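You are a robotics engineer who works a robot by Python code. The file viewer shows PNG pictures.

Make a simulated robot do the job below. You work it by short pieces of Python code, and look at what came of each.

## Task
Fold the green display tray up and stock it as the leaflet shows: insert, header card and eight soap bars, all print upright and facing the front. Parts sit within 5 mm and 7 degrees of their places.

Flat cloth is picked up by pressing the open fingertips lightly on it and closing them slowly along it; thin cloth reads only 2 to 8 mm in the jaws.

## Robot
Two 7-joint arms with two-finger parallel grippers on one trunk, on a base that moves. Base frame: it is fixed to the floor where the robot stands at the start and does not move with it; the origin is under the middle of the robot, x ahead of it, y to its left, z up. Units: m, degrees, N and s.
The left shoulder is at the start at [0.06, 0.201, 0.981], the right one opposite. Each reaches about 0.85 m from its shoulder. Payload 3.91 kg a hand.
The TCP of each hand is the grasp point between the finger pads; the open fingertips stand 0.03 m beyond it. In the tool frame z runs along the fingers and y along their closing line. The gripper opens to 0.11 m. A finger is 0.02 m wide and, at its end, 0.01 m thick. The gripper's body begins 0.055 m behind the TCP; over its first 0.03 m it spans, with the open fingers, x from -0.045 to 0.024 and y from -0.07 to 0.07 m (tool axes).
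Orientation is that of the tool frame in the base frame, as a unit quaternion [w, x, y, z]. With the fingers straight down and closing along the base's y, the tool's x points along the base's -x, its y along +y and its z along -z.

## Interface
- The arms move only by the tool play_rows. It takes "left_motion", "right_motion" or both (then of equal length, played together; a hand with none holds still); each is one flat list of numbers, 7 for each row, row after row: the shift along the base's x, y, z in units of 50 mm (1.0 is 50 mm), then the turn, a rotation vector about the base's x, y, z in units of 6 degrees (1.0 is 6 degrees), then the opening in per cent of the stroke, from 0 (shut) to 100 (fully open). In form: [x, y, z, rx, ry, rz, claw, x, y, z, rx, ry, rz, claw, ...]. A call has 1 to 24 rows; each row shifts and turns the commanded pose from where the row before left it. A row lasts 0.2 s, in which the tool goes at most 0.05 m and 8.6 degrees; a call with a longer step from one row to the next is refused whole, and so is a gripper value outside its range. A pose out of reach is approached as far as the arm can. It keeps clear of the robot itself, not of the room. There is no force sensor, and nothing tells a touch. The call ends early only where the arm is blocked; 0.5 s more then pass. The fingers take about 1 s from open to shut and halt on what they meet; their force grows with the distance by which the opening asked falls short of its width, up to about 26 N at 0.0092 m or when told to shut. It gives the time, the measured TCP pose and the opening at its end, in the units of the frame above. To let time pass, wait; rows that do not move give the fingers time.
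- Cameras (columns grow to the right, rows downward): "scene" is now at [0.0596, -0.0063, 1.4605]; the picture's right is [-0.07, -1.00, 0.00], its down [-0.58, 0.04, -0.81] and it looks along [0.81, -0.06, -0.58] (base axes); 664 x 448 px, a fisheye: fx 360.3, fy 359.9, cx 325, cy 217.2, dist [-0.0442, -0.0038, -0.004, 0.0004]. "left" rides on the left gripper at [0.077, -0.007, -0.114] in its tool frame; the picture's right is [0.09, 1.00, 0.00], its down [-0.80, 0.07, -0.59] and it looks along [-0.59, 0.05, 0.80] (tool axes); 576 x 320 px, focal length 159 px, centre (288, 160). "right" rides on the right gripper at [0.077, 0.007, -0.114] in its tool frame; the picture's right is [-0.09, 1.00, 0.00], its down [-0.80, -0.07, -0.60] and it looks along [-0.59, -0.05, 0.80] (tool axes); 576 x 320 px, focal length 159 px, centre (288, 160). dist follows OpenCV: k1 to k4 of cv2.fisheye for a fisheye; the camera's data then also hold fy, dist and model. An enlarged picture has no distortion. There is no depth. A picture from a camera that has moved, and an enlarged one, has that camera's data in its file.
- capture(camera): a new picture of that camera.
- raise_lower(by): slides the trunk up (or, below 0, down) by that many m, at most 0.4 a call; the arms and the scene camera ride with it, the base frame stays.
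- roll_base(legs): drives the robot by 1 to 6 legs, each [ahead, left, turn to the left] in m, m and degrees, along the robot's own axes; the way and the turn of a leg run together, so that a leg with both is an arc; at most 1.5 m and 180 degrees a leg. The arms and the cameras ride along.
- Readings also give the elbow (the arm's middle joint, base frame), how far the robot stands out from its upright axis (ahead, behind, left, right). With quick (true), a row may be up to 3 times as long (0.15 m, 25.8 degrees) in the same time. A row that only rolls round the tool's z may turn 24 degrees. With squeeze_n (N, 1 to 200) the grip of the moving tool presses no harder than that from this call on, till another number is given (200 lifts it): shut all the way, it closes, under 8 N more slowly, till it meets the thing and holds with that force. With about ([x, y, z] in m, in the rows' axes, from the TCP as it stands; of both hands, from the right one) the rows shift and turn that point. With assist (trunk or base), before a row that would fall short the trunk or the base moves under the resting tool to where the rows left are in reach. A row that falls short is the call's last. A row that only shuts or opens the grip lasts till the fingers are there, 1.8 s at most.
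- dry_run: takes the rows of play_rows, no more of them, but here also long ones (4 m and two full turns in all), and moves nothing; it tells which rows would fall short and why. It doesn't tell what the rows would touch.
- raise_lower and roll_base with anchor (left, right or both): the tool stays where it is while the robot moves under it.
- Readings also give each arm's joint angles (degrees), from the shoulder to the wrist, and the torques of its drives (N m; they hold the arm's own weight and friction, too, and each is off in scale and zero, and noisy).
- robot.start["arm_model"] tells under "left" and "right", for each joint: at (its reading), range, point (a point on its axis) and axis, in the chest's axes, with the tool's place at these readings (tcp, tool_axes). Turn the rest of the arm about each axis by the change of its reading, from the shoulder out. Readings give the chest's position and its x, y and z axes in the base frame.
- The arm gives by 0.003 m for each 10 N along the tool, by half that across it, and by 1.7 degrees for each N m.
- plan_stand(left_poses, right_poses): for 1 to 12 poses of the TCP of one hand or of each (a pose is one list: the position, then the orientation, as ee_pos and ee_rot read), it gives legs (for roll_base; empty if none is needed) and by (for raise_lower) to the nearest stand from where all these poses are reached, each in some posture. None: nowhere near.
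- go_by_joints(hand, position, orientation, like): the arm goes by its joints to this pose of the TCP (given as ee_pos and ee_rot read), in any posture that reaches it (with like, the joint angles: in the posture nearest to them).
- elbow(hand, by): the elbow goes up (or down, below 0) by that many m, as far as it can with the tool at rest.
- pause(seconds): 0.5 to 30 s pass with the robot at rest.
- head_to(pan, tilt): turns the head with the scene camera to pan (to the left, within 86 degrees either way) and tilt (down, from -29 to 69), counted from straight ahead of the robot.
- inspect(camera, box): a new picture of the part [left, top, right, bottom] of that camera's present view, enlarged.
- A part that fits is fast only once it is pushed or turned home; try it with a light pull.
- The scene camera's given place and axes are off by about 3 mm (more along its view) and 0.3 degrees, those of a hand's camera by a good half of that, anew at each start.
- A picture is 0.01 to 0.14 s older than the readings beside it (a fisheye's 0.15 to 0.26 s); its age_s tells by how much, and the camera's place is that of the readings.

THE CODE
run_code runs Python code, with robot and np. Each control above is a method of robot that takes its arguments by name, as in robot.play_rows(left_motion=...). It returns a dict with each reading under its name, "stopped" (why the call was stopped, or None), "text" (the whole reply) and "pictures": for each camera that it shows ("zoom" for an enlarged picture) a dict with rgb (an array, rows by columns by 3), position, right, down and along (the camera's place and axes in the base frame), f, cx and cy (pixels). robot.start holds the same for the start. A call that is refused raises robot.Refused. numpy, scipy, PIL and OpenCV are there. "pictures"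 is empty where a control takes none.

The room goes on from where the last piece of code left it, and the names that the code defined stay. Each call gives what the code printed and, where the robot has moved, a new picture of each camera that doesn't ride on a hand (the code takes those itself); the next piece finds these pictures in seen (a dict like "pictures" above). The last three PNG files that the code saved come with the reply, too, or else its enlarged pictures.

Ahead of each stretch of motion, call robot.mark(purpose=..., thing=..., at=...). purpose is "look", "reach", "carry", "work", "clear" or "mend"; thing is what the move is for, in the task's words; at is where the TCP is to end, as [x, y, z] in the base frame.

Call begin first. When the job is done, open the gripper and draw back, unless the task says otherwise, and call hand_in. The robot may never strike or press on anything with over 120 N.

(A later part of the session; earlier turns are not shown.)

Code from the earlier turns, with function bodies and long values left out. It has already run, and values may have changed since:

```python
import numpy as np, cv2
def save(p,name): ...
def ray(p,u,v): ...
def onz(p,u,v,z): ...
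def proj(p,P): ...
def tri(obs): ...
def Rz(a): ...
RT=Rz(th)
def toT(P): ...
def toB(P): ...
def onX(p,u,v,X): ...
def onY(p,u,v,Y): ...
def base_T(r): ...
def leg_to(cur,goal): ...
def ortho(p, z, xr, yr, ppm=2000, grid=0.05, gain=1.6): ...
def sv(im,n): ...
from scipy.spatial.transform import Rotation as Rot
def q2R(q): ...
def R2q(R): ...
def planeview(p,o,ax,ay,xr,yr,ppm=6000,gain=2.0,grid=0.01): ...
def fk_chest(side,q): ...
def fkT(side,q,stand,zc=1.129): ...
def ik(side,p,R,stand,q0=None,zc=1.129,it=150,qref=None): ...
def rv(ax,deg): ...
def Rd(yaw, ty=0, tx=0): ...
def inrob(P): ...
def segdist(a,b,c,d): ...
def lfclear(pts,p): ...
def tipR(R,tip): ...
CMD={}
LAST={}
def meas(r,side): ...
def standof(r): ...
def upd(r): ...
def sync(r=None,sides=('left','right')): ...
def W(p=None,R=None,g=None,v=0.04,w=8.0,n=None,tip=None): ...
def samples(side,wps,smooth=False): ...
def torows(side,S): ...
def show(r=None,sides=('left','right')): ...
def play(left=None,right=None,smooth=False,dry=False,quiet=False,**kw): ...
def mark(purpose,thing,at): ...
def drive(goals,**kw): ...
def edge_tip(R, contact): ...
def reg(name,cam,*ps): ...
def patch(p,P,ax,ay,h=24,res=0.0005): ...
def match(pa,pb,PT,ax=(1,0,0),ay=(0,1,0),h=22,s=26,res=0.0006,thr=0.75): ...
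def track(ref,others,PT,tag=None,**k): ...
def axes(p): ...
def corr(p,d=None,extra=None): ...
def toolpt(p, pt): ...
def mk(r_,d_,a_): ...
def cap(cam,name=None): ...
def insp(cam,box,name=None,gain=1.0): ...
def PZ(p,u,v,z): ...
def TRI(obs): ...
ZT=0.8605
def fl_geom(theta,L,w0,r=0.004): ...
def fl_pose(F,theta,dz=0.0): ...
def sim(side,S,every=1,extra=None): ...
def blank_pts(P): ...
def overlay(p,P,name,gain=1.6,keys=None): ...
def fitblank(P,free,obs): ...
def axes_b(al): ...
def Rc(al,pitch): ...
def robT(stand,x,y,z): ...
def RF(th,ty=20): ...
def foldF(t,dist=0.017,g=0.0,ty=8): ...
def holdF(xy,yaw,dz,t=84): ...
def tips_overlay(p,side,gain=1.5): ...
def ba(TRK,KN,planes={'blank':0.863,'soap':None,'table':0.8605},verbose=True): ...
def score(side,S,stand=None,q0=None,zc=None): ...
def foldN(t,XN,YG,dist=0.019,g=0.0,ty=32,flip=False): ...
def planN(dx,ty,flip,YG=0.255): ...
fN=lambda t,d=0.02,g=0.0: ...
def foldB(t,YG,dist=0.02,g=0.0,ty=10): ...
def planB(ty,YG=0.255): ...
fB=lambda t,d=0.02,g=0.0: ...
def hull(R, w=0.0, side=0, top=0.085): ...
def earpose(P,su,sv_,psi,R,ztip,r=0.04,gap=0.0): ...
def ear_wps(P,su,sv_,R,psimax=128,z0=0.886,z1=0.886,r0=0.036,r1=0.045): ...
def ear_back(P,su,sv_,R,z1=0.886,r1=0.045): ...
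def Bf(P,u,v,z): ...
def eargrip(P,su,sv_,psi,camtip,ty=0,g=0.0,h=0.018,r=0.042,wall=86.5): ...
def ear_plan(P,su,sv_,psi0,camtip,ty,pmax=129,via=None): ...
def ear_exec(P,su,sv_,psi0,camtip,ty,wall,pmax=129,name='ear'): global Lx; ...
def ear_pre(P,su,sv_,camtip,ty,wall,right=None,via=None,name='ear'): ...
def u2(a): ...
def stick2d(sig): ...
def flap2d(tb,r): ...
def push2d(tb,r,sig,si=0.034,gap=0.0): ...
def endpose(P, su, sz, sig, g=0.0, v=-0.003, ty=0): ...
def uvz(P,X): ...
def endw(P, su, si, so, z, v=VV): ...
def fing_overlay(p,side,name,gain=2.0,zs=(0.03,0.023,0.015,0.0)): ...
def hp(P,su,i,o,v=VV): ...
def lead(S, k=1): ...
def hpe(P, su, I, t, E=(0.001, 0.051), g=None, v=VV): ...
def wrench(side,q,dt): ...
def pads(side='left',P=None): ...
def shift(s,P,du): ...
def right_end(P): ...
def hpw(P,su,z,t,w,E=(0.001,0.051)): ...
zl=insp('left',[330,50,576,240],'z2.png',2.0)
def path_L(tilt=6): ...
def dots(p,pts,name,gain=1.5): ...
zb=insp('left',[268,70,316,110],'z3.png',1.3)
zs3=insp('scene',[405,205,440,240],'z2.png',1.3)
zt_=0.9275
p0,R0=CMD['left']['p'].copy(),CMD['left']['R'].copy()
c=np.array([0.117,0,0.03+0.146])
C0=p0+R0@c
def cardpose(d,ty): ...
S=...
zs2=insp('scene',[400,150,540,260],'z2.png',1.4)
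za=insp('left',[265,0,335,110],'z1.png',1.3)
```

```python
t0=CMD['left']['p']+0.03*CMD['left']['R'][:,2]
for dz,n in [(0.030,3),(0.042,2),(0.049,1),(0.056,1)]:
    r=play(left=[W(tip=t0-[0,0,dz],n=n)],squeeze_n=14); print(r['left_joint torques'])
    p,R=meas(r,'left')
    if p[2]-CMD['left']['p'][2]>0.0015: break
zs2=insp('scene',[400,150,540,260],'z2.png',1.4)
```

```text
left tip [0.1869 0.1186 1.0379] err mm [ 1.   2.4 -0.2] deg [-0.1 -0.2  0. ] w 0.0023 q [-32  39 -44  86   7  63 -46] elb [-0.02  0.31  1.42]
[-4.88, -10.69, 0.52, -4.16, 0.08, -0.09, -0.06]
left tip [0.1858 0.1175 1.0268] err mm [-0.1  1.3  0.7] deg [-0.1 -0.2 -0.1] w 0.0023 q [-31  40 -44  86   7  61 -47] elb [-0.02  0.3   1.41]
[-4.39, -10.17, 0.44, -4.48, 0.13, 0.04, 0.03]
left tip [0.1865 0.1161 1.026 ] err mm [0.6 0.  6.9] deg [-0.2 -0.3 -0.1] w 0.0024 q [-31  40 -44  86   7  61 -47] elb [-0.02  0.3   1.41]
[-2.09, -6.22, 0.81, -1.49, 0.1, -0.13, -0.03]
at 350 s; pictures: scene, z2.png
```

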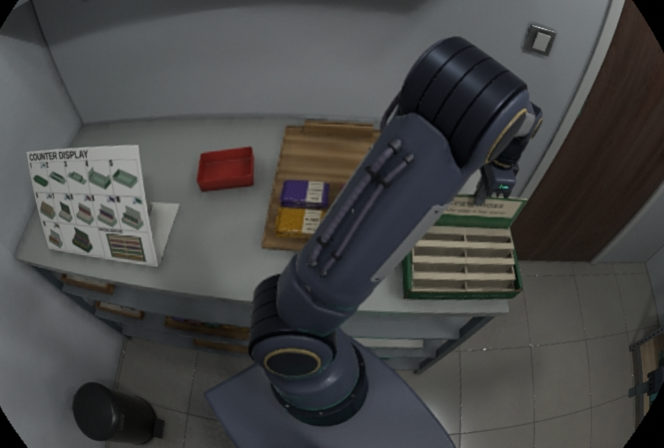

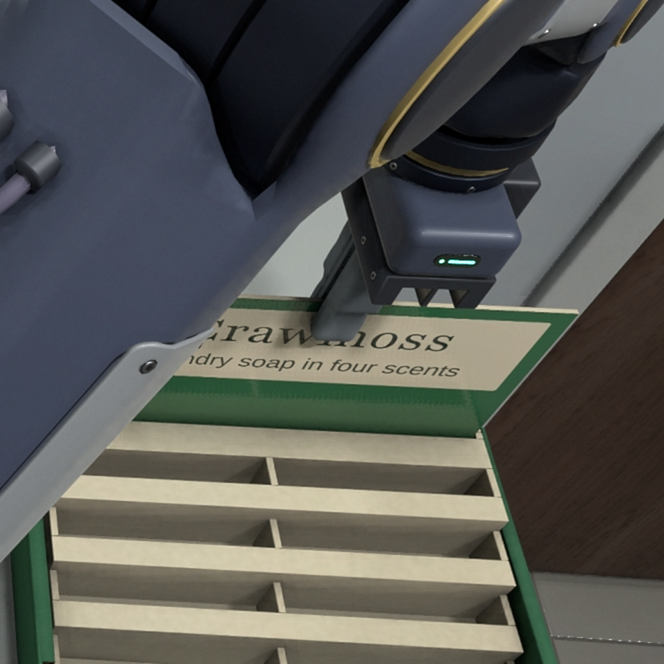

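```python
def Ry(d): return rv([0,1,0],d)
def soapR(psi,chi=0):
    # columns: top direction t, length a, print normal n ; psi=0 flat, psi=90 upright facing front
    return Rz(np.radians(chi))@Ry(-psi)
def gripL(c,Rs,lam,da=0.022,dn=-0.003):
    R=Rs@Rd(-90,lam); return tipR(R,np.array(c)+Rs@np.array([0,da,dn])),R
def gripR(c,Rs,mu,da=-0.015,dt=0.021):
    R=Rs@soapR(90).T@Rd(90,mu); return tipR(R,np.array(c)+Rs@np.array([dt,da,0])),R
def lin(P0,P1,v=0.045,w=8):
    rvv=Rot.from_matrix(P1[1]@P0[1].T).as_rotvec(); n=max(1,int(np.ceil(max(np.linalg.norm(P1[0]-P0[0])/v,np.degrees(np.linalg.norm(rvv))/w))))
    return [(P0[0]+(P1[0]-P0[0])*i/n,Rot.from_rotvec(rvv*i/n).as_matrix()@P0[1],0.05) for i in range(1,n+1)]
def evalH(st,H,psi,chi,lam,mu):
    Rs=soapR(psi,chi); out=[]
    hl=gripL(H,Rs,lam); hr=gripR(H,Rs,mu)
    picks=[gripL((x,y,0.88),soapR(0),lam) for x,y in [(0.28,0.35),(0.28,0.495),(0.195,0.495)]]
    puts=[gripR((x,y,0.93),soapR(90),mu) for x,y in [(0.155,0.181),(0.155,0.058),(0.05,0.181)]]
    for side,P,h,q0 in (('left',picks,hl,[-10,50,-10,70,0,60,-85]),('right',puts,hr,[-10,40,-10,90,0,50,-90])):
        q=np.array(q0,float)
        q,e,ea,pts=ik(side,P[0][0],P[0][1],np.array(st,float),q,1.129)
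        S=[]
        for p in P[:]: S+=lin(h if S else p,p)+lin(p,h)
        sc=score(side,S,st,q,1.129); sc['n']=len(lin(P[0],h)); out.append(sc)
    return out
import time
t_=time.time()
for cfg in [((-0.36,0.29,0),(0.16,0.27,1.04),90,0,25,10),((-0.36,0.29,0),(0.16,0.27,1.04),70,0,25,10),((-0.36,0.29,0),(0.16,0.27,1.04),70,-20,25,10),((-0.36,0.29,0),(0.14,0.27,1.04),60,-35,20,10),((-0.36,0.29,0),(0.14,0.27,1.04),90,-25,20,10)]:
    o=evalH(*cfg); print(cfg)
    for s in o: print('   ',s['err'],s['margin'],s['step'],s['qend'],s['elbmin'],s['elbmax'],s['n'])
print(time.time()-t_)
```

```text
((-0.36, 0.29, 0), (0.16, 0.27, 1.04), 90, 0, 25, 10)
    0.0 [ 99  49 120  23 138  31  50] 15 [  -8   55    6  128  -11  -84 -114] [-0.1   0.52  1.21] [0.01 0.69 1.37] 12
    0.0 [101  75 132  39 160  50  74] 10 [-28  41 -12  78  -2  65 -71] [-0.14  0.    1.38] [-0.08  0.1   1.42] 4
((-0.36, 0.29, 0), (0.16, 0.27, 1.04), 70, 0, 25, 10)
    0.0 [104  49 126  23 148  48  62] 17 [ -15   41    4  129    0  -54 -104] [-0.1   0.53  1.22] [0.01 0.67 1.39] 9
    0.0 [107  63 132  39 160  22  74] 15 [-21  55 -10  53   4  93 -71] [-0.14  0.    1.34] [-0.04  0.12  1.42] 4
((-0.36, 0.29, 0), (0.16, 0.27, 1.04), 70, -20, 25, 10)
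    0.0 [ 91  49  91  31 150  48  21] 14 [  38   57   56  121   -3  -23 -151] [-0.1   0.53  1.23] [0.01 0.72 1.34] 10
    0.0 [106  69 132  39 154  31  74] 11 [-22  49 -14  64  10  84 -56] [-0.14  0.    1.37] [-0.06  0.1   1.42] 4
((-0.36, 0.29, 0), (0.14, 0.27, 1.04), 60, -35, 20, 10)
    0.0 [ 95  49  96  36 151  50  19] 13 [  34   47   51  116    7   -2 -153] [-0.11  0.51  1.24] [0.01 0.7  1.35] 9
    0.0 [108  71 132  39 145  33  74] 8 [-19  47 -14  70  19  82 -47] [-0.14  0.    1.38] [-0.07  0.09  1.42] 6
((-0.36, 0.29, 0), (0.14, 0.27, 1.04), 90, -25, 20, 10)
    0.0 [ 83  45  93  27 121  50  25] 13 [  46   73   54  125  -38  -38 -147] [-0.11  0.51  1.14] [0.01 0.75 1.34] 12
    0.0 [ 92  75 126  39 160  58  73] 9 [-37  36 -21  88   0  57 -46] [-0.14  0.01  1.38] [-0.08  0.11  1.43] 4
0.6161320209503174
at 350 s; pictures: none, as the robot has not moved
```

```python
for cfg in [((-0.37,0.29,0),(0.135,0.28,1.04),75,0,15,0),((-0.37,0.29,0),(0.135,0.28,1.04),70,-8,15,0),((-0.38,0.30,0),(0.135,0.28,1.04),75,-10,15,0),((-0.38,0.33,-10),(0.135,0.28,1.04),75,0,15,0),((-0.38,0.36,-20),(0.135,0.28,1.04),75,0,15,0),((-0.37,0.38,-28),(0.135,0.28,1.04),75,-10,15,0)]:
    o=evalH(*cfg); print(cfg)
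    for s in o: print('   ',s['err'],s['margin'],s['step'],s['qend'],s['elbmin'],s['elbmax'],s['n'])
tL=CMD['left']['p']+0.03*CMD['left']['R'][:,2]
mark('clear','header card',(0.20,0.30,1.10))
r=play(left=[W(tip=tL+[0,0,0.006],g=0.024,n=1),W(n=2),W(tip=tL+[0,0,0.055],n=2)],squeeze_n=200)
pin2=cap('left'); zin2=insp('left',[195,0,325,150],'z1.png',1.5)
zs2=insp('scene',[400,170,540,305],'z2.png',1.4)
```

```text
((-0.37, 0.29, 0), (0.135, 0.28, 1.04), 75, 0, 15, 0)
    0.0 [ 60  46  97  20 110  48  82] 31 [-69  62 -49 132  10 -58 -62] [-0.2   0.28  1.22] [0.01 0.67 1.41] 10
    0.0 [ 98  65 126  42 152  26  83] 15 [-30  53 -14  59  -2  89 -68] [-0.14  0.04  1.37] [-0.08  0.15  1.42] 4
((-0.37, 0.29, 0), (0.135, 0.28, 1.04), 70, -8, 15, 0)
    0.0 [ 83  46 117  21 127  48  76] 18 [-46  44 -30 131  -3 -54 -82] [-0.15  0.42  1.23] [0.01 0.65 1.42] 9
    0.0 [ 98  62 126  42 153  21  83] 16 [-28  56 -15  55   3  94 -62] [-0.14  0.04  1.35] [-0.06  0.15  1.42] 4
((-0.38, 0.3, 0), (0.135, 0.28, 1.04), 75, -10, 15, 0)
    0.0 [ 88  44 121  23 127  46  73] 17 [-41  47 -26 129  -4 -62 -85] [-0.13  0.43  1.22] [0.   0.65 1.41] 10
    0.0 [ 99  65 126  44 153  27  81] 14 [-29  53 -16  60   1  88 -61] [-0.15  0.05  1.37] [-0.09  0.15  1.42] 4
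((-0.38, 0.33, -10), (0.135, 0.28, 1.04), 75, 0, 15, 0)
    0.0 [ 54  47  88  19 104  53  86] 32 [-75  71 -59 133  14 -53 -50] [-0.25  0.26  1.25] [0.02 0.69 1.42] 10
    0.0 [ 97  56 130  44 152  19  79] 17 [-32  62 -11  46  -4  96 -72] [-0.16  0.06  1.33] [-0.09  0.17  1.41] 4
((-0.38, 0.36, -20), (0.135, 0.28, 1.04), 75, 0, 15, 0)
    0.0 [ 56  47  85  15 105  52  88] 42 [-73  71 -61 136  20 -51 -50] [-0.26  0.26  1.27] [0.04 0.7  1.42] 10
    0.0 [ 93  47 134  29 152  12  76] 22 [-36  71  -9  31  -5 103 -76] [-0.18  0.07  1.3 ] [-0.1   0.19  1.39] 4
((-0.37, 0.38, -28), (0.135, 0.28, 1.04), 75, -10, 15, 0)
    0.0 [ 70  66  97   9 107  41  79] 41 [-50  51 -46 143  12 -69 -72] [-0.13  0.35  1.29] [0.06 0.71 1.43] 10
    0.0 [ 90  42 136  22 152   9  74] 24 [-39  76  -8  25  -3 106 -70] [-0.19  0.08  1.28] [-0.11  0.2   1.38] 4
left tip [0.188  0.1186 1.0736] err mm [ 2.1  2.1 -0.5] deg [ 0.4 -0.2 -0.1] w 0.0245 q [-34  37 -46  82   6  69 -46] elb [-0.03  0.32  1.42]
at 352 s; pictures: scene, z1.png, z2.png
```

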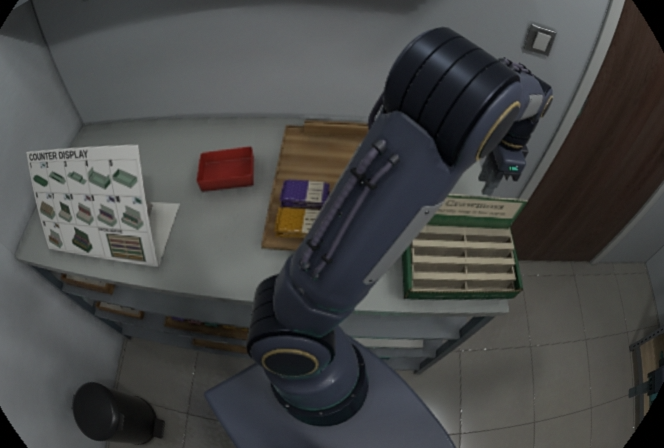

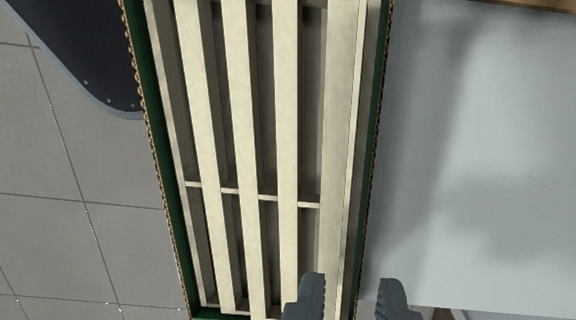

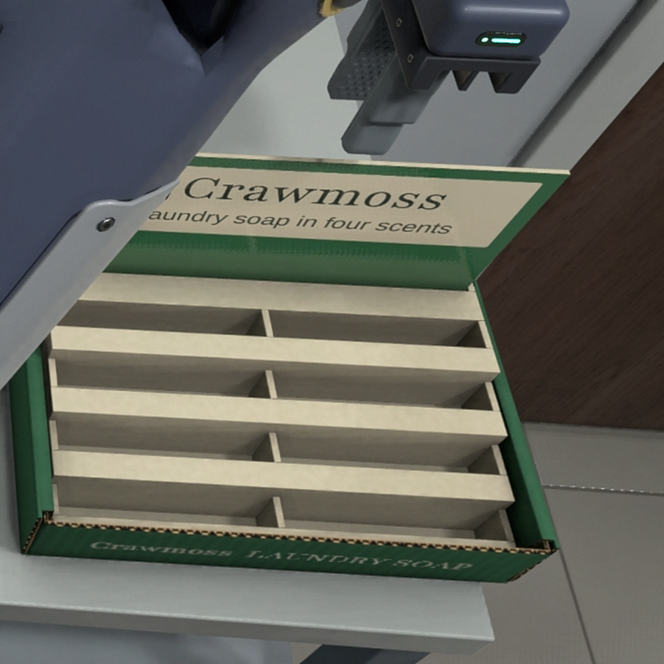

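```python
zp=insp('scene',[440,230,490,285],'z2.png',1.5)
zq=insp('left',[220,70,290,110],'z1.png',1.6)
print('hdr top R',np.round(PZ(zs2,569,172,1.044),4),'mid',np.round(PZ(zs2,200,155,1.044),4), 'Lcam',[np.round(PZ(zin2,*uv,1.044),4) for uv in [(362,20),(340,290)]])
```

```text
hdr top R [ 0.1826 -0.0004  1.044 ] mid [0.1815 0.1865 1.044 ] Lcam [array([0.181 , 0.2176, 1.044 ]), array([0.1817, 0.1034, 1.044 ])]
at 352 s; pictures: z2.png, z1.png
```

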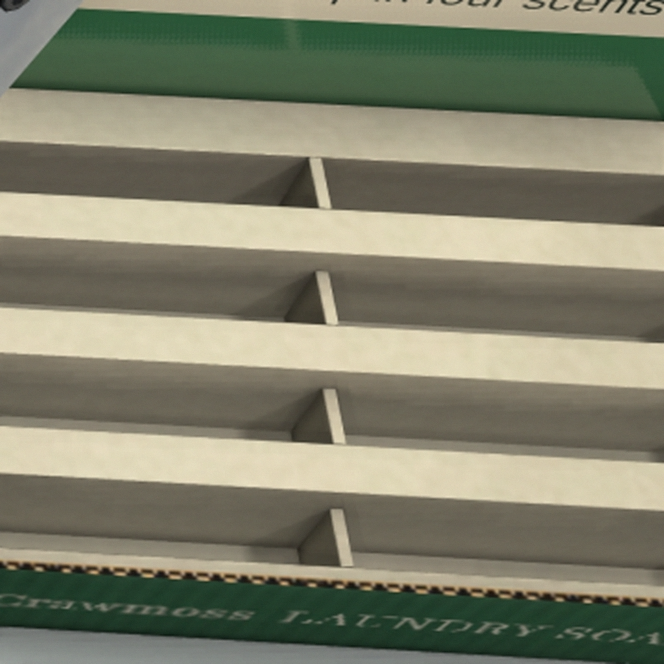

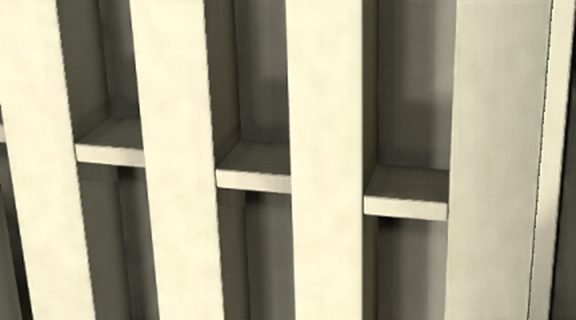

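```python
for nm,o in dict(d4b=[(zp,310,157),(zq,448,203)],d4f=[(zp,319,208),(zq,365,196)],d3b=[(zp,317,272),(zq,291,176)],d3f=[(zp,326,323),(zq,217,169)],d2b=[(zp,324,389),(zq,145,150)],d2f=[(zp,333,443),(zq,76,145)]).items():
    X,e=TRI(o); print(nm,np.round(X,4),np.round(e,4))
for top,bot,z in [((331,509),(300,549),0.894),((324,389),(293,428),0.905),((317,272),(285,317),0.916)]:
    P=PZ(zp,*top,z); print(np.round(P,4),np.round(onX(corr(zp),*bot,P[0]),4))
print(np.round(PZ(zq,365,196,0.927),4),[np.round(PZ(zq,378,165,z),4) for z in(0.90,0.905)])
```

```text
d4b [0.1622 0.1208 0.931 ] [0. 0.]
d4f [0.1443 0.1206 0.9305] [0.0002 0.0002]
d3b [0.1271 0.1211 0.9216] [0.0002 0.0002]
d3f [0.1105 0.1207 0.9201] [0.0002 0.0002]
d2b [0.0928 0.1213 0.9117] [0.0004 0.0004]
d2f [0.0766 0.1203 0.9089] [0.0005 0.0005]
[0.0624 0.1188 0.894 ] [0.0624 0.1181 0.8643]
[0.0964 0.1188 0.905 ] [0.0964 0.1193 0.8782]
[0.1304 0.1189 0.916 ] [0.1304 0.1192 0.8871]
[0.1439 0.1195 0.927 ] [array([0.1438, 0.1198, 0.9   ]), array([0.1443, 0.121 , 0.905 ])]
at 352 s; pictures: none, as the robot has not moved
```

```python
mark('reach','rose soap bar',(0.143,0.52,1.10))
r=drive([(-0.375,0.295,0)]); show(r)
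r=robot.head_to(pan=0,tilt=52); upd(r)
zso=insp('scene',[215,150,365,250],'z1.png',1.5)
```

```text
stopped None stand (array([-0.374 ,  0.2983,  0.8115]), np.float64(1.1302))
left tip [0.1401 0.533  1.0743] err mm [0. 0. 0.] deg [0. 0. 0.] w 0.0245 q [-34  37 -46  82   6  69 -46] elb [-0.15  0.49  1.43]
right tip [ 0.1352 -0.0461  1.0266] err mm [0. 0. 0.] deg [0. 0. 0.] w 0.0342 q [-16  35 -43  83   5  62 -67] elb [-0.13  0.05  1.41]
at 356 s; pictures: scene, z1.png
```

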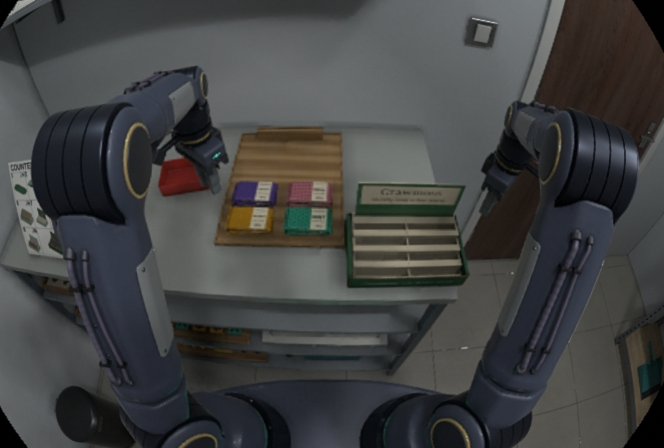

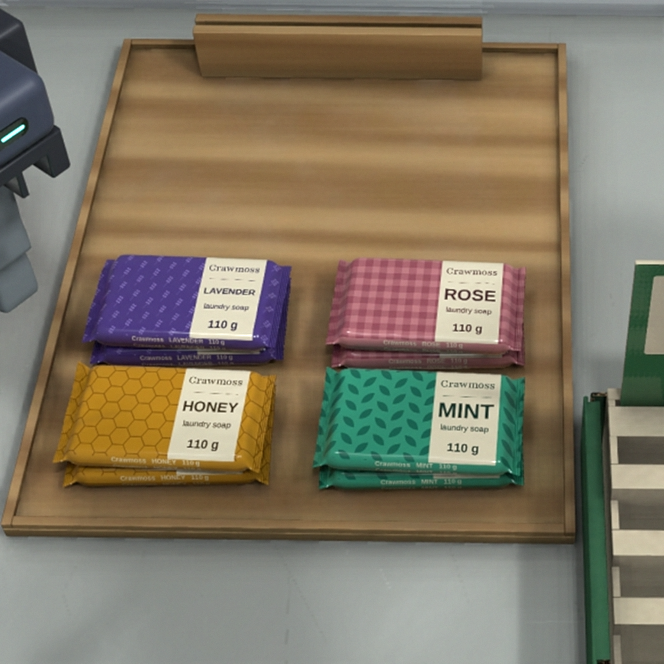

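```python
pl=cap('left'); sv(np.clip(pl['rgb']*1.6,0,255).astype(np.uint8),'l.png')
zr_=insp('scene',[278,172,340,240],'z1.png',1.6)
zl_=insp('scene',[220,172,284,240],'z2.png',1.6)
```

```text
at 356 s; pictures: l.png, z1.png, z2.png
```

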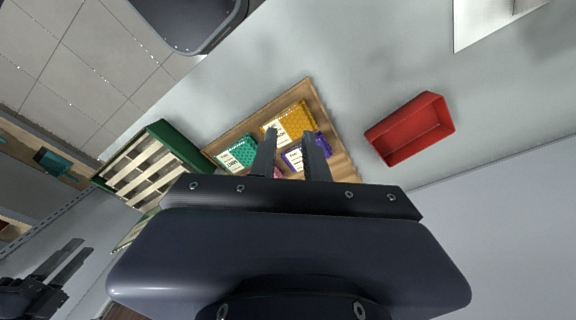

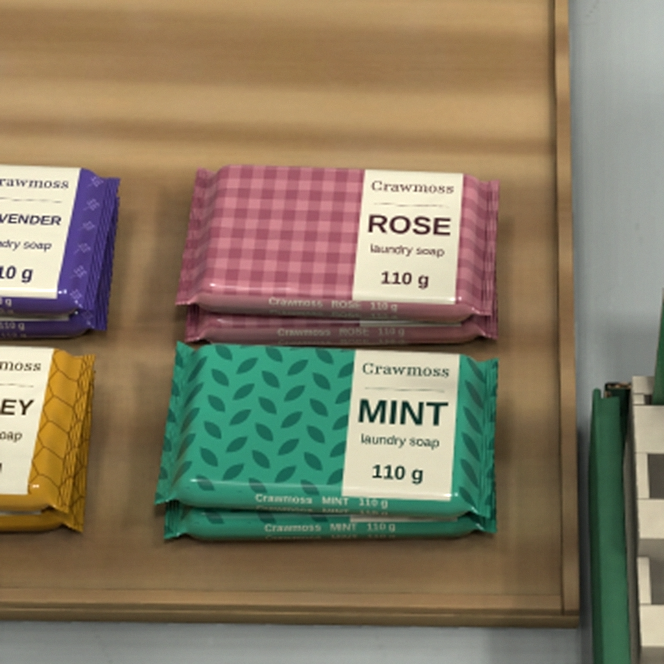

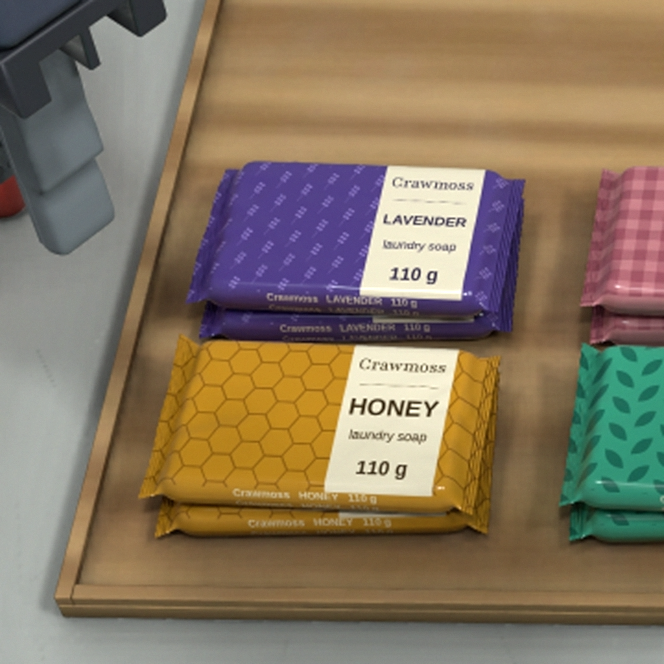

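```python
print(TRI([(zl_,180,335),(zl,141,37)]),TRI([(zl_,226,169),(zl,237,44)]),TRI([(zl_,154,537),(zl,59,19)]))
def soapfit(p,uvs,z,nm=''):
    # uvs: back-left, front-left, back-right, front-right fin corners
    P=np.array([PZ(p,*uv,z) for uv in uvs]); c=P.mean(0); a=(P[0]+P[1]-P[2]-P[3])/2; t=(P[0]+P[2]-P[1]-P[3])/2
    yaw=np.degrees(np.arctan2(-a[0],a[1])); print(nm,'c',np.round(c,4),'yaw %.1f len %.4f wid %.4f'%(yaw,np.linalg.norm(a),np.linalg.norm(t))); return c,yaw
SO={}
SO['rose']=soapfit(zr_,[(196,168),(175,305),(500,181),(493,318)],0.891,'rose')
SO['mint']=soapfit(zr_,[(178,342),(154,504),(499,359),(490,519)],0.891,'mint')
SO['lav']=soapfit(zl_,[(226,169),(186,302),(525,179),(503,313)],0.891,'lav')
SO['honey']=soapfit(zl_,[(180,335),(138,497),(502,357),(481,520)],0.891,'honey')
for nm,p_,uvs in [('rose',zr_,[(185,338),(497,341)]),('mint',zr_,[(163,541),(496,533)]),('lav',zl_,[(199,338),(513,331)]),('honey',zl_,[(154,537),(487,533)])]:
    print(nm,'lower front corners',[np.round(PZ(p_,*uv,0.875)[:2],4) for uv in uvs])
print('board',np.round(PZ(zl_,75,585,0.868),4),np.round(PZ(zl_,60,615,ZT),4))
```

```text
(array([0.2386, 0.5477, 0.8934]), array([0.0007, 0.0007])) (array([0.3266, 0.5471, 0.8866]), array([0.0009, 0.0009])) (array([0.1654, 0.5479, 0.872 ]), array([0.0001, 0.0001]))
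rose c [0.2884 0.3451 0.891 ] yaw -2.4 len 0.1163 wid 0.0683
mint c [0.2005 0.3455 0.891 ] yaw -2.7 len 0.1157 wid 0.0712
lav c [0.2884 0.4893 0.891 ] yaw -1.8 len 0.1157 wid 0.0667
honey c [0.2009 0.4899 0.891 ] yaw -4.0 len 0.1186 wid 0.0720
rose lower front corners [array([0.2542, 0.402 ]), array([0.2543, 0.2866])]
mint lower front corners [array([0.163 , 0.4026]), array([0.1679, 0.2869])]
lav lower front corners [array([0.2531, 0.5467]), array([0.258 , 0.4309])]
honey lower front corners [array([0.1634, 0.5468]), array([0.1667, 0.4311])]
board [0.1477 0.5728 0.868 ] [0.1402 0.5784 0.8605]
at 356 s; pictures: none, as the robot has not moved
```

```python
LAM=20; DA=0.020; HC=np.array([0.135,0.305,1.04]); HR=soapR(75,-5); DT=0.020; DAR=-0.016
def pickpose(c,yaw,top,dz=0.0):
    Rs=soapR(0,yaw); zc=0.893 if top else 0.877
    return gripL((c[0],c[1],zc+dz),Rs,LAM,da=DA,dn=-0.0035 if top else -0.003)
HL=gripL(HC,HR,LAM,da=DA,dn=-0.0033); HRg=gripR(HC,HR,0,da=DAR,dt=DT); HRpre=gripR(HC,HR,0,da=DAR-0.004,dt=DT+0.035)
c,yaw=SO['rose']; P1=pickpose(c,yaw,True,0.028)
SL=samples('left',[W(p=P1[0]+[-0.01,0.012,0.03],R=P1[1],g=0.079,v=0.045),W(p=P1[0],n=2)],smooth=True)
SR=samples('right',[W(p=HRpre[0]+[-0.03,-0.20,0.01],R=HRpre[1],g=0.04,n=len(SL))],smooth=True)
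print(len(SL),score('left',SL),score('right',SR))
mark('reach','rose soap bar',pickpose(c,yaw,True)[0])
r=play(left=SL,right=SR)
zg=insp('left',[180,20,400,180]); fing_overlay(zg,'left','z1.png',gain=1.6,zs=(0.03,))
```

```text
10 {'err': np.float64(0.0), 'margin': array([ 99,  44, 105,  37, 147,  44,  78]), 'step': 7, 'qend': array([-11,  74, -16,  39,  17,  70, -93]), 'elbmin': array([-0.13,  0.48,  1.24]), 'elbmax': array([0.  , 0.49, 1.41])} {'err': np.float64(0.0), 'margin': array([105,  80, 105,  69, 160,  25,  85]), 'step': 2, 'qend': array([-24,  38, -32,  71,   0,  90, -87]), 'elbmin': array([-0.13,  0.06,  1.41]), 'elbmax': array([-0.12,  0.09,  1.41])}
left tip [0.2891 0.3648 0.9168] err mm [-0.2 -0.2 -0.8] deg [-0.3 -0.2 -0. ] w 0.0788 q [-10  72 -14  41  15  69 -93] elb [0.   0.48 1.25]
right tip [0.1166 0.0846 1.1051] err mm [-1.   0.6  2. ] deg [ 0.2 -0.4 -0.1] w 0.04 q [-23  36 -30  72  -1  90 -86] elb [-0.13  0.08  1.41]
at 358 s; pictures: scene, z1.png
```

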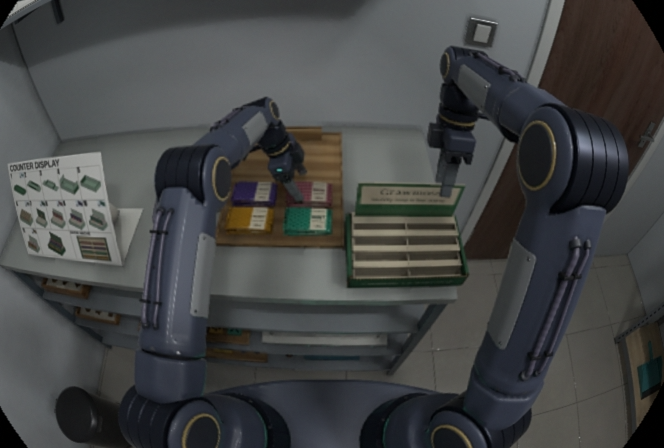

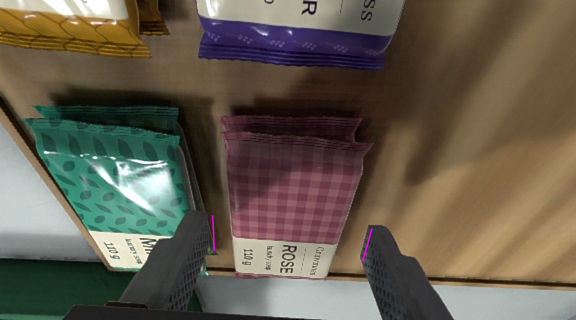

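```python
for a_,b_ in [((196,168),(373,143)),((175,305),(223,132)),((500,181),(325,279)),((493,318),(236,277)),((185,338),(221,117))]: print(TRI([(zr_,*a_),(zg,*b_)]))
soapfit(zg,[(373,143),(223,132),(325,279),(236,277)],0.892,'rose L')
print('body sides',[np.round(PZ(zg,*uv,0.893)[:2],4) for uv in [(229,200),(353,200),(233,240),(340,240)]],'mint back',np.round(PZ(zg,200,190,0.893)[:2],4))
```

```text
(array([0.3249, 0.4025, 0.89  ]), array([0.001, 0.001]))
(array([0.2563, 0.4049, 0.8909]), array([0.0005, 0.0005]))
(array([0.3203, 0.2861, 0.8887]), array([0.0014, 0.0014]))
(array([0.2518, 0.2884, 0.8911]), array([0.0001, 0.0001]))
(array([0.2532, 0.4025, 0.8755]), array([0.0008, 0.0008]))
rose L c [0.2875 0.3484 0.892 ] yaw -2.4 len 0.1141 wid 0.0668
body sides [array([0.255 , 0.3672]), array([0.3217, 0.3716]), array([0.254 , 0.3337]), array([0.3209, 0.3387])] mint back [0.2403 0.3732]
at 358 s; pictures: none, as the robot has not moved
```

```python
def Rint(R0,R1,s): return Rot.from_rotvec(Rot.from_matrix(R1@R0.T).as_rotvec()*s).as_matrix()@R0
def to_handover(P0,N=12):
    # lift first, then swing; returns (p,R,g) rows
    t0=P0[0]+0.03*P0[1][:,2]; t1=HL[0]+0.03*HL[1][:,2]; out=[]
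    for i in range(1,N+1):
        s=i/N; sr=np.clip((i-1.3)/(N-1.3),0,1); sx=np.clip((i-1.5)/(N-1.5),0,1); sx=0.5*sx+0.5*(3*sx**2-2*sx**3); sz=1-(1-s)**1.6
        R=Rint(P0[1],HL[1],sr); tip=t0+(t1-t0)*np.array([sx,sx**1.6,sz]); out.append((tipR(R,tip),R,0.0))
    return out
P0=pickpose(c,yaw,True)
r=play(left=[W(p=P0[0],n=2),W(g=0.0,n=1)],squeeze_n=20)
SL=to_handover(P0); SR=samples('right',[W(n=3),W(p=HRpre[0],R=HRpre[1],n=9)],smooth=True)
print(score('left',SL)); play(left=SL,right=SR,dry=True)
```

```text
left tip [0.287  0.3647 0.8877] err mm [-2.3 -0.3 -1.9] deg [-0.3 -0.1 -0. ] w 0.0686 q [-10  75 -16  40  18  67 -94] elb [0.   0.48 1.23]
{'err': np.float64(0.0), 'margin': array([113,  44, 125,  20, 143,  45,  51]), 'step': 13, 'qend': array([   5,   45,   22,  132,   -3,  -61, -120]), 'elbmin': array([-0.12,  0.48,  1.24]), 'elbmax': array([0.  , 0.61, 1.39])}
12 rows: every row is in reach
at 360 s; pictures: scene
```

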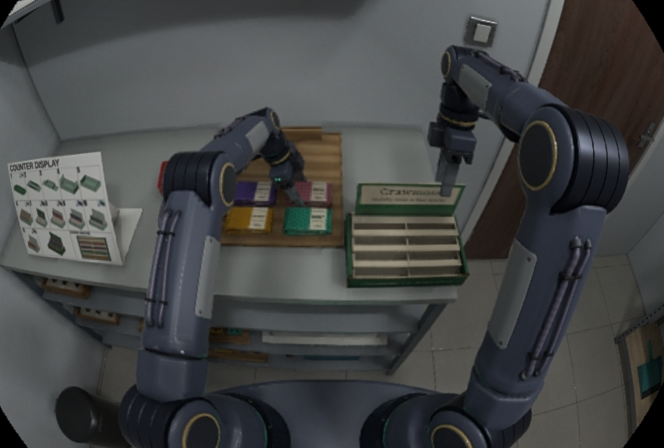

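```python
pk=cap('left')
mark('carry','rose soap bar',HL[0])
r=play(left=SL,right=SR)
pl=cap('left'); pr=cap('right')
sv(np.clip(np.vstack([pk['rgb'],pl['rgb']])*1.6,0,255).astype(np.uint8),'l.png')
zr=insp('right',[200,20,400,180]); fing_overlay(zr,'right','z1.png',gain=1.6,zs=(0.03,))
zs=insp('scene',[270,100,400,220],'z2.png',1.6)
```

```text
left tip [0.1377 0.326  1.0373] err mm [-2.2  1.5 -1.8] deg [ 0.  -0.1 -0.3] w 0.0686 q [   4   45   20  132   -4  -62 -119] elb [-0.08  0.6   1.35]
right tip [0.1449 0.2843 1.0941] err mm [-2.6  0.4  1. ] deg [ 0.2 -0.1 -0.1] w 0.04 q [-35  54 -26  54   8  95 -67] elb [-0.09  0.18  1.37]
at 364 s; pictures: scene, l.png, z1.png, z2.png
```

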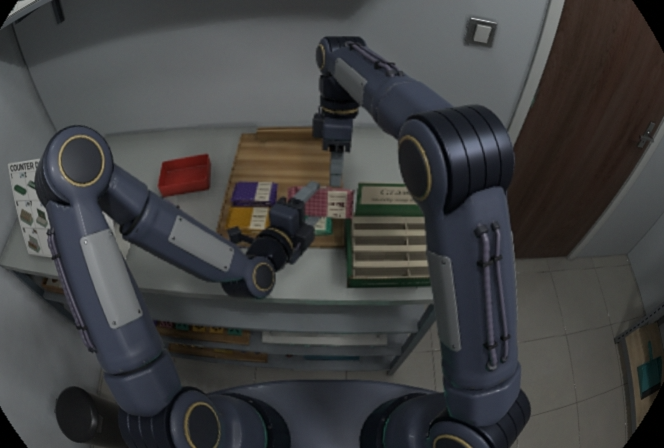

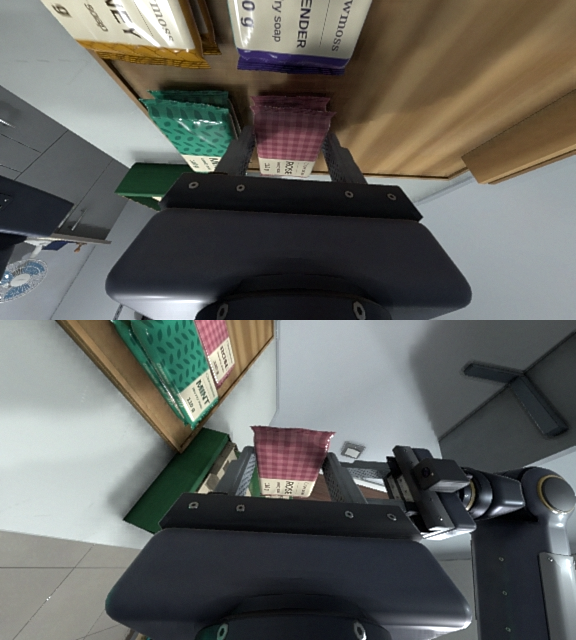

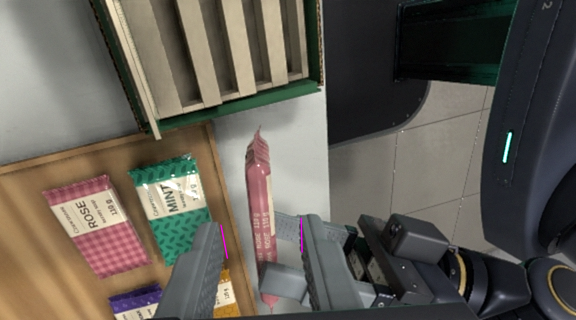

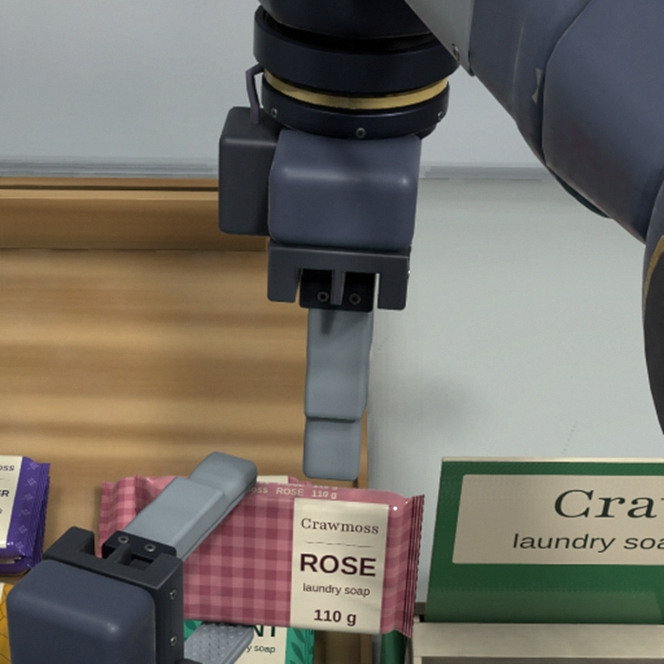

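```python
X,e=TRI([(zs,425,495),(zr,259,126)]); print(X,e,'in soap frame',np.round(HR.T@(X-HC),4))
def onplane(p,u,v,P,nrm):
    o,d=ray(corr(p),u,v); o=toT(o); d=d@RT; return o+d*((P-o)@nrm)/(d@nrm)
for uv in [(425,495),(411,637),(101,481)]: print(np.round(HR.T@(onplane(zs,*uv,X,HR[:,2])-HC),4))
for s in ('left','right'):
    p,R=meas(LAST,s); print(s,np.round(HR.T@(p+0.03*R[:,2]-HC),4))
for uv in [(246,172),(270,170),(254,250),(277,250)]: print(np.round(HR.T@(onplane(zr,*uv,X-0.003*HR[:,0],HR[:,0])-HC),4))
```

```text
[0.1331 0.2426 1.0722] [0.0059 0.0059] in soap frame [ 0.032  -0.0623  0.0049]
[ 0.0337 -0.0566  0.0049]
[-0.0368 -0.0562  0.0049]
[0.0288 0.0723 0.0049]
left [-0.0024  0.0212 -0.0015]
right [ 0.0553 -0.0197  0.0027]
[ 0.029  -0.046  -0.0035]
[ 0.029  -0.0458  0.0093]
[ 0.029   0.0026 -0.0047]
[0.029  0.004  0.0096]
at 364 s; pictures: none, as the robot has not moved
```

```python
X,e=TRI([(zs,411,637),(zr,259,126)]); print(X,e,'in soap frame',np.round(HR.T@(X-HC),4))
for uv in [(425,495),(411,637),(101,481)]: print(np.round(HR.T@(onplane(zs,*uv,X,HR[:,2])-HC),4))
play(right=[W(p=HRg[0],n=2)],dry=True)
```

```text
[0.1169 0.2508 1.0047] [0.0007 0.0007] in soap frame [-0.0376 -0.0556  0.0037]
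[ 0.0329 -0.0566  0.0037]
[-0.0378 -0.0563  0.0037]
[0.028  0.0725 0.0037]
2 rows: every row is in reach
at 364 s; pictures: scene
```

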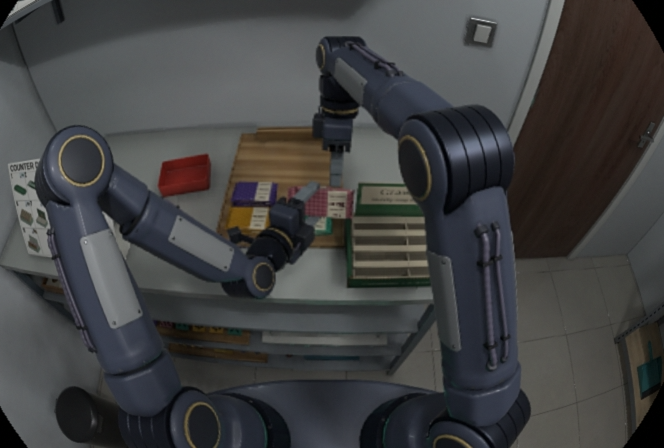

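```python
DT=0.0175
HRg=gripR(HC+HR@[0,0,0.0008],HR,0,da=DAR,dt=DT)
r=play(right=[W(p=HRg[0],g=0.028,n=2),W(g=0.0,n=1)],squeeze_n=22); print(r['right_grip_width'])
r=play(left=[W(g=0.086,n=1)],squeeze_n=200); show(r,['right'])
zr=insp('right',[200,20,400,180]); fing_overlay(zr,'right','z1.png',gain=1.6,zs=(0.03,))
zs=insp('scene',[280,150,370,240],'z2.png',1.6)
```

```text
right tip [0.1361 0.2882 1.0595] err mm [-1.2 -0.5  2.4] deg [-0.1  0.1 -0.4] w 0.0156 q [-36  55 -25  60   8  89 -66] elb [-0.09  0.19  1.37]
0.0156
left tip [0.1385 0.324  1.0386] err mm [-1.4 -0.5 -0.6] deg [-0.1 -0.1 -0.3] w 0.0862 q [   3   45   20  132   -4  -61 -119] elb [-0.08  0.6   1.35]
right tip [0.1362 0.2879 1.0593] err mm [-1.1 -0.8  2.2] deg [-0.1  0.1 -0.2] w 0.0156 q [-36  55 -25  60   8  89 -66] elb [-0.09  0.19  1.37]
at 367 s; pictures: scene, z1.png, z2.png
```

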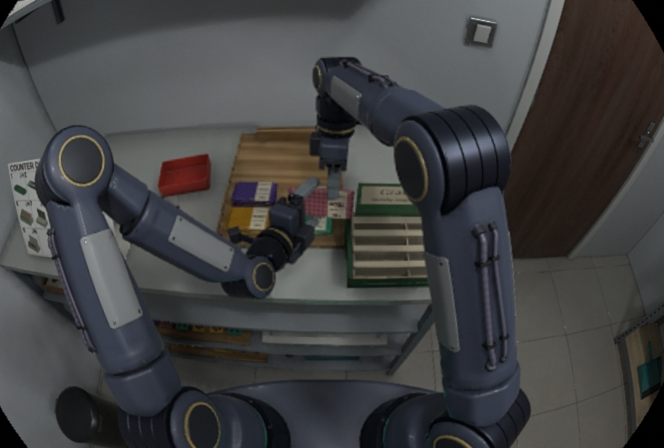

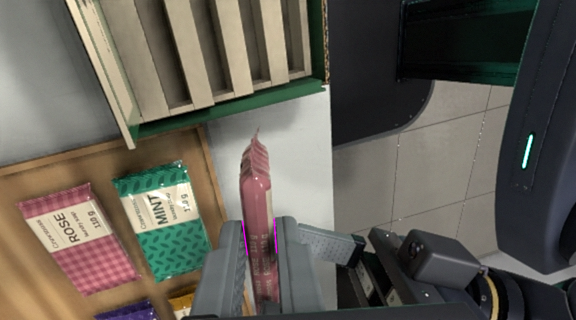

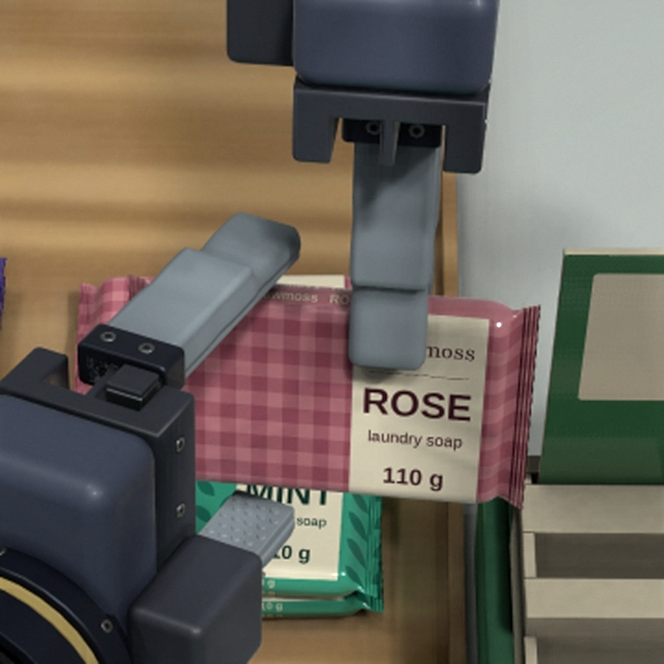

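```python
def tool_of(side,X):
    p,R=meas(LAST,side); return R.T@(np.array(X)-p)
def onto_toolz(pz,side,u,v,zt):
    p,R=meas(LAST,side); return tool_of(side,onplane(pz,u,v,p+zt*R[:,2],R[:,2]))
X,e=TRI([(zs,524,506),(zr,258,128)]); print(np.round(tool_of('right',X),4),e,np.round(onto_toolz(zr,'right',258,128,0.087),4))
p,R=meas(LAST,'right')
print([np.round(tool_of('right',onplane(zs,*uv,p,R[:,1])),4) for uv in [(541,305),(524,506)]])
SO['rose2']=soapfit(zg,[(362,119),(221,117),(325,279),(236,277)],0.876,'lower (left end only valid)')
print([np.round(PZ(zg,*uv,0.876),4) for uv in [(362,119),(221,117)]])
print([np.round(PZ(zr,*uv,0.876),4) for uv in [(20,200),(91,182),(84,296),(141,279)]])
```

```text
[0.0403 0.0024 0.0865] [0.0004 0.0004] [0.0398 0.0023 0.087 ]
[array([ 0.0404, -0.    ,  0.018 ]), array([ 0.0408, -0.    ,  0.0884])]
lower (left end only valid) c [0.2858 0.3361 0.876 ] yaw -0.5 len 0.1377 wid 0.0708
[array([0.3198, 0.4064, 0.876 ]), array([0.2529, 0.4036, 0.876 ])]
[array([0.3158, 0.2861, 0.876 ]), array([0.2522, 0.2867, 0.876 ]), array([0.318 , 0.4017, 0.876 ]), array([0.2533, 0.4018, 0.876 ])]
at 367 s; pictures: none, as the robot has not moved
```

```python
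PKX={4:0.154,3:0.1192,2:0.0847,1:0.0502}; PKY={'R':0.0572,'L':0.180}; PKZ={4:0.901,3:0.890,2:0.879,1:0.868}
def putpose(row,col,h,tilt,gx=-0.0175,gz=0.0873,dx=0.0,dy=0.0):
    # h: soap bottom above the pocket floor ; tilt: top toward the front
    R=soapR(90+tilt,0.5)@soapR(90).T@Rd(90); b=np.array([PKX[row]+dx+(0.0005 if col=='R' else -0.0005),PKY[col]+dy,PKZ[row]+h])
    return b-R@np.array([gx,0,gz]),R
def from_handover(P1,N=12):
    t0=HL[0]+0.03*HL[1][:,2]; t1=P1[0]+0.03*P1[1][:,2]; back=-0.026*HL[1][:,2]; out=[]
    for i in range(1,N+1):
        s=i/N; sr=np.clip((i-1)/(N-2),0,1); sx=np.clip((i-2.5)/(N-3),0,1); sx=0.5*sx+0.5*(3*sx**2-2*sx**3); sz=np.clip((i-1)/(N-1),0,1)**1.3
        sy=np.clip((i-1)/(N-3),0,1)
        R=Rint(HL[1],P1[1],sr); tb=t0+back*min(1,i/1.5); tip=tb+(t1-tb)*np.array([sx,sy,sz]); out.append((tipR(R,tip),R,0.086 if i<5 else 0.079))
    return out
def to_put(P1,N=12):
    p0=CMD['right']['p']; mid=np.array([min(P1[0][0],0.128),P1[0][1]+0.02,max(P1[0][2]+0.035,1.065)])
    return samples('right',[W(n=2,g=0.0),W(p=mid,R=P1[1],n=N-5),W(p=P1[0]+[0,0,0.008],n=2),W(p=P1[0],n=1)],smooth=True)
P1=pickpose((0.288,0.3445),0.5,False,0.034); SL=from_handover(P1)
Q1=putpose(4,'R',0.035,4); SR=to_put(Q1); SR[0]=(CMD['right']['p'],CMD['right']['R'],0.0)
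for a_,b_ in zip(SL,SR): print(np.round(a_[0]+0.03*a_[1][:,2],3),np.round(b_[0]+b_[1]@[-0.0175,0,0.0873],3))
print(score('left',SL),score('right',SR)); play(left=SL,right=SR,dry=True)
```

```text
[0.125 0.332 1.043] [0.124 0.307 1.002]
[0.117 0.339 1.039] [0.123 0.299 1.001]
[0.123 0.342 1.03 ] [0.125 0.274 0.998]
[0.138 0.345 1.02 ] [0.127 0.241 0.994]
[0.157 0.348 1.009] [0.128 0.208 0.99 ]
[0.179 0.352 0.996] [0.13  0.176 0.987]
[0.203 0.355 0.983] [0.131 0.143 0.984]
[0.226 0.358 0.969] [0.132 0.11  0.981]
[0.248 0.361 0.955] [0.137 0.083 0.974]
[0.267 0.364 0.94 ] [0.144 0.067 0.961]
[0.282 0.364 0.924] [0.152 0.06  0.946]
[0.288 0.364 0.908] [0.154 0.057 0.936]
{'err': np.float64(0.0), 'margin': array([105,  43, 119,  17, 131,  46,  48]), 'step': 17, 'qend': array([-15,  75, -28,  41,  29,  69, -95]), 'elbmin': array([-0.13,  0.46,  1.24]), 'elbmax': array([-0.  ,  0.61,  1.4 ])} {'err': np.float64(0.0), 'margin': array([ 94,  63, 114,  58, 156,  27,  75]), 'step': 6, 'qend': array([-18,  37, -31,  90,  -1,  51, -97]), 'elbmin': array([-0.15,  0.07,  1.37]), 'elbmax': array([-0.09,  0.19,  1.43])}
12 rows: every row is in reach
at 367 s; pictures: scene
```

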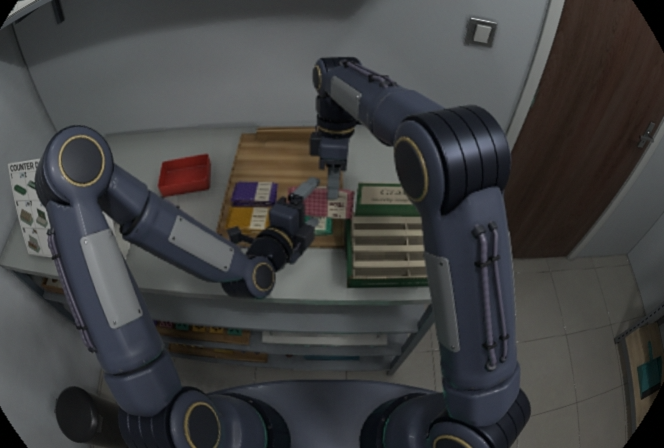

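```python
def from_handover(P1,N=13):
    t0=HL[0]+0.03*HL[1][:,2]; t1=P1[0]+0.03*P1[1][:,2]; back=-0.030*HL[1][:,2]; out=[]
    for i in range(1,N+1):
        sr=np.clip((i-2)/(N-3),0,1); sx=np.clip((i-3.5)/(N-4),0,1); sx=0.5*sx+0.5*(3*sx**2-2*sx**3); sz=np.clip((i-2)/(N-2),0,1)**1.3
        sy=np.clip((i-1)/(N-3),0,1)
        R=Rint(HL[1],P1[1],sr); tb=t0+back*min(1,i/1.7); tip=tb+(t1-tb)*np.array([sx,sy,sz]); out.append((tipR(R,tip),R,0.086 if i<6 else 0.079))
    return out
SL=from_handover(P1); SR=to_put(Q1,13); SR[0]=(CMD['right']['p'],CMD['right']['R'],0.0)
mark('carry','rose soap bar',putpose(4,'R',0.007,4)[0])
r=play(left=SL,right=SR)
zr=insp('right',[235,40,345,150],'z1.png',1.6)
zs=insp('scene',[385,175,480,270],'z2.png',1.5)
zg=insp('left',[180,20,400,180]); fing_overlay(zg,'left','z3.png',gain=1.6,zs=(0.03,))
```

```text
left tip [0.2873 0.3649 0.908 ] err mm [-0.6  0.6 -0.1] deg [-0.4 -0.1  0.1] w 0.0785 q [-13  73 -23  43  24  67 -94] elb [-0.01  0.47  1.25]
right tip [0.149  0.0414 0.9955] err mm [-1.6  1.8  2.3] deg [-0.1  0.1 -0.2] w 0.0156 q [-19  36 -32  90  -2  51 -96] elb [-0.13  0.07  1.41]
at 371 s; pictures: scene, z1.png, z2.png, z3.png
```

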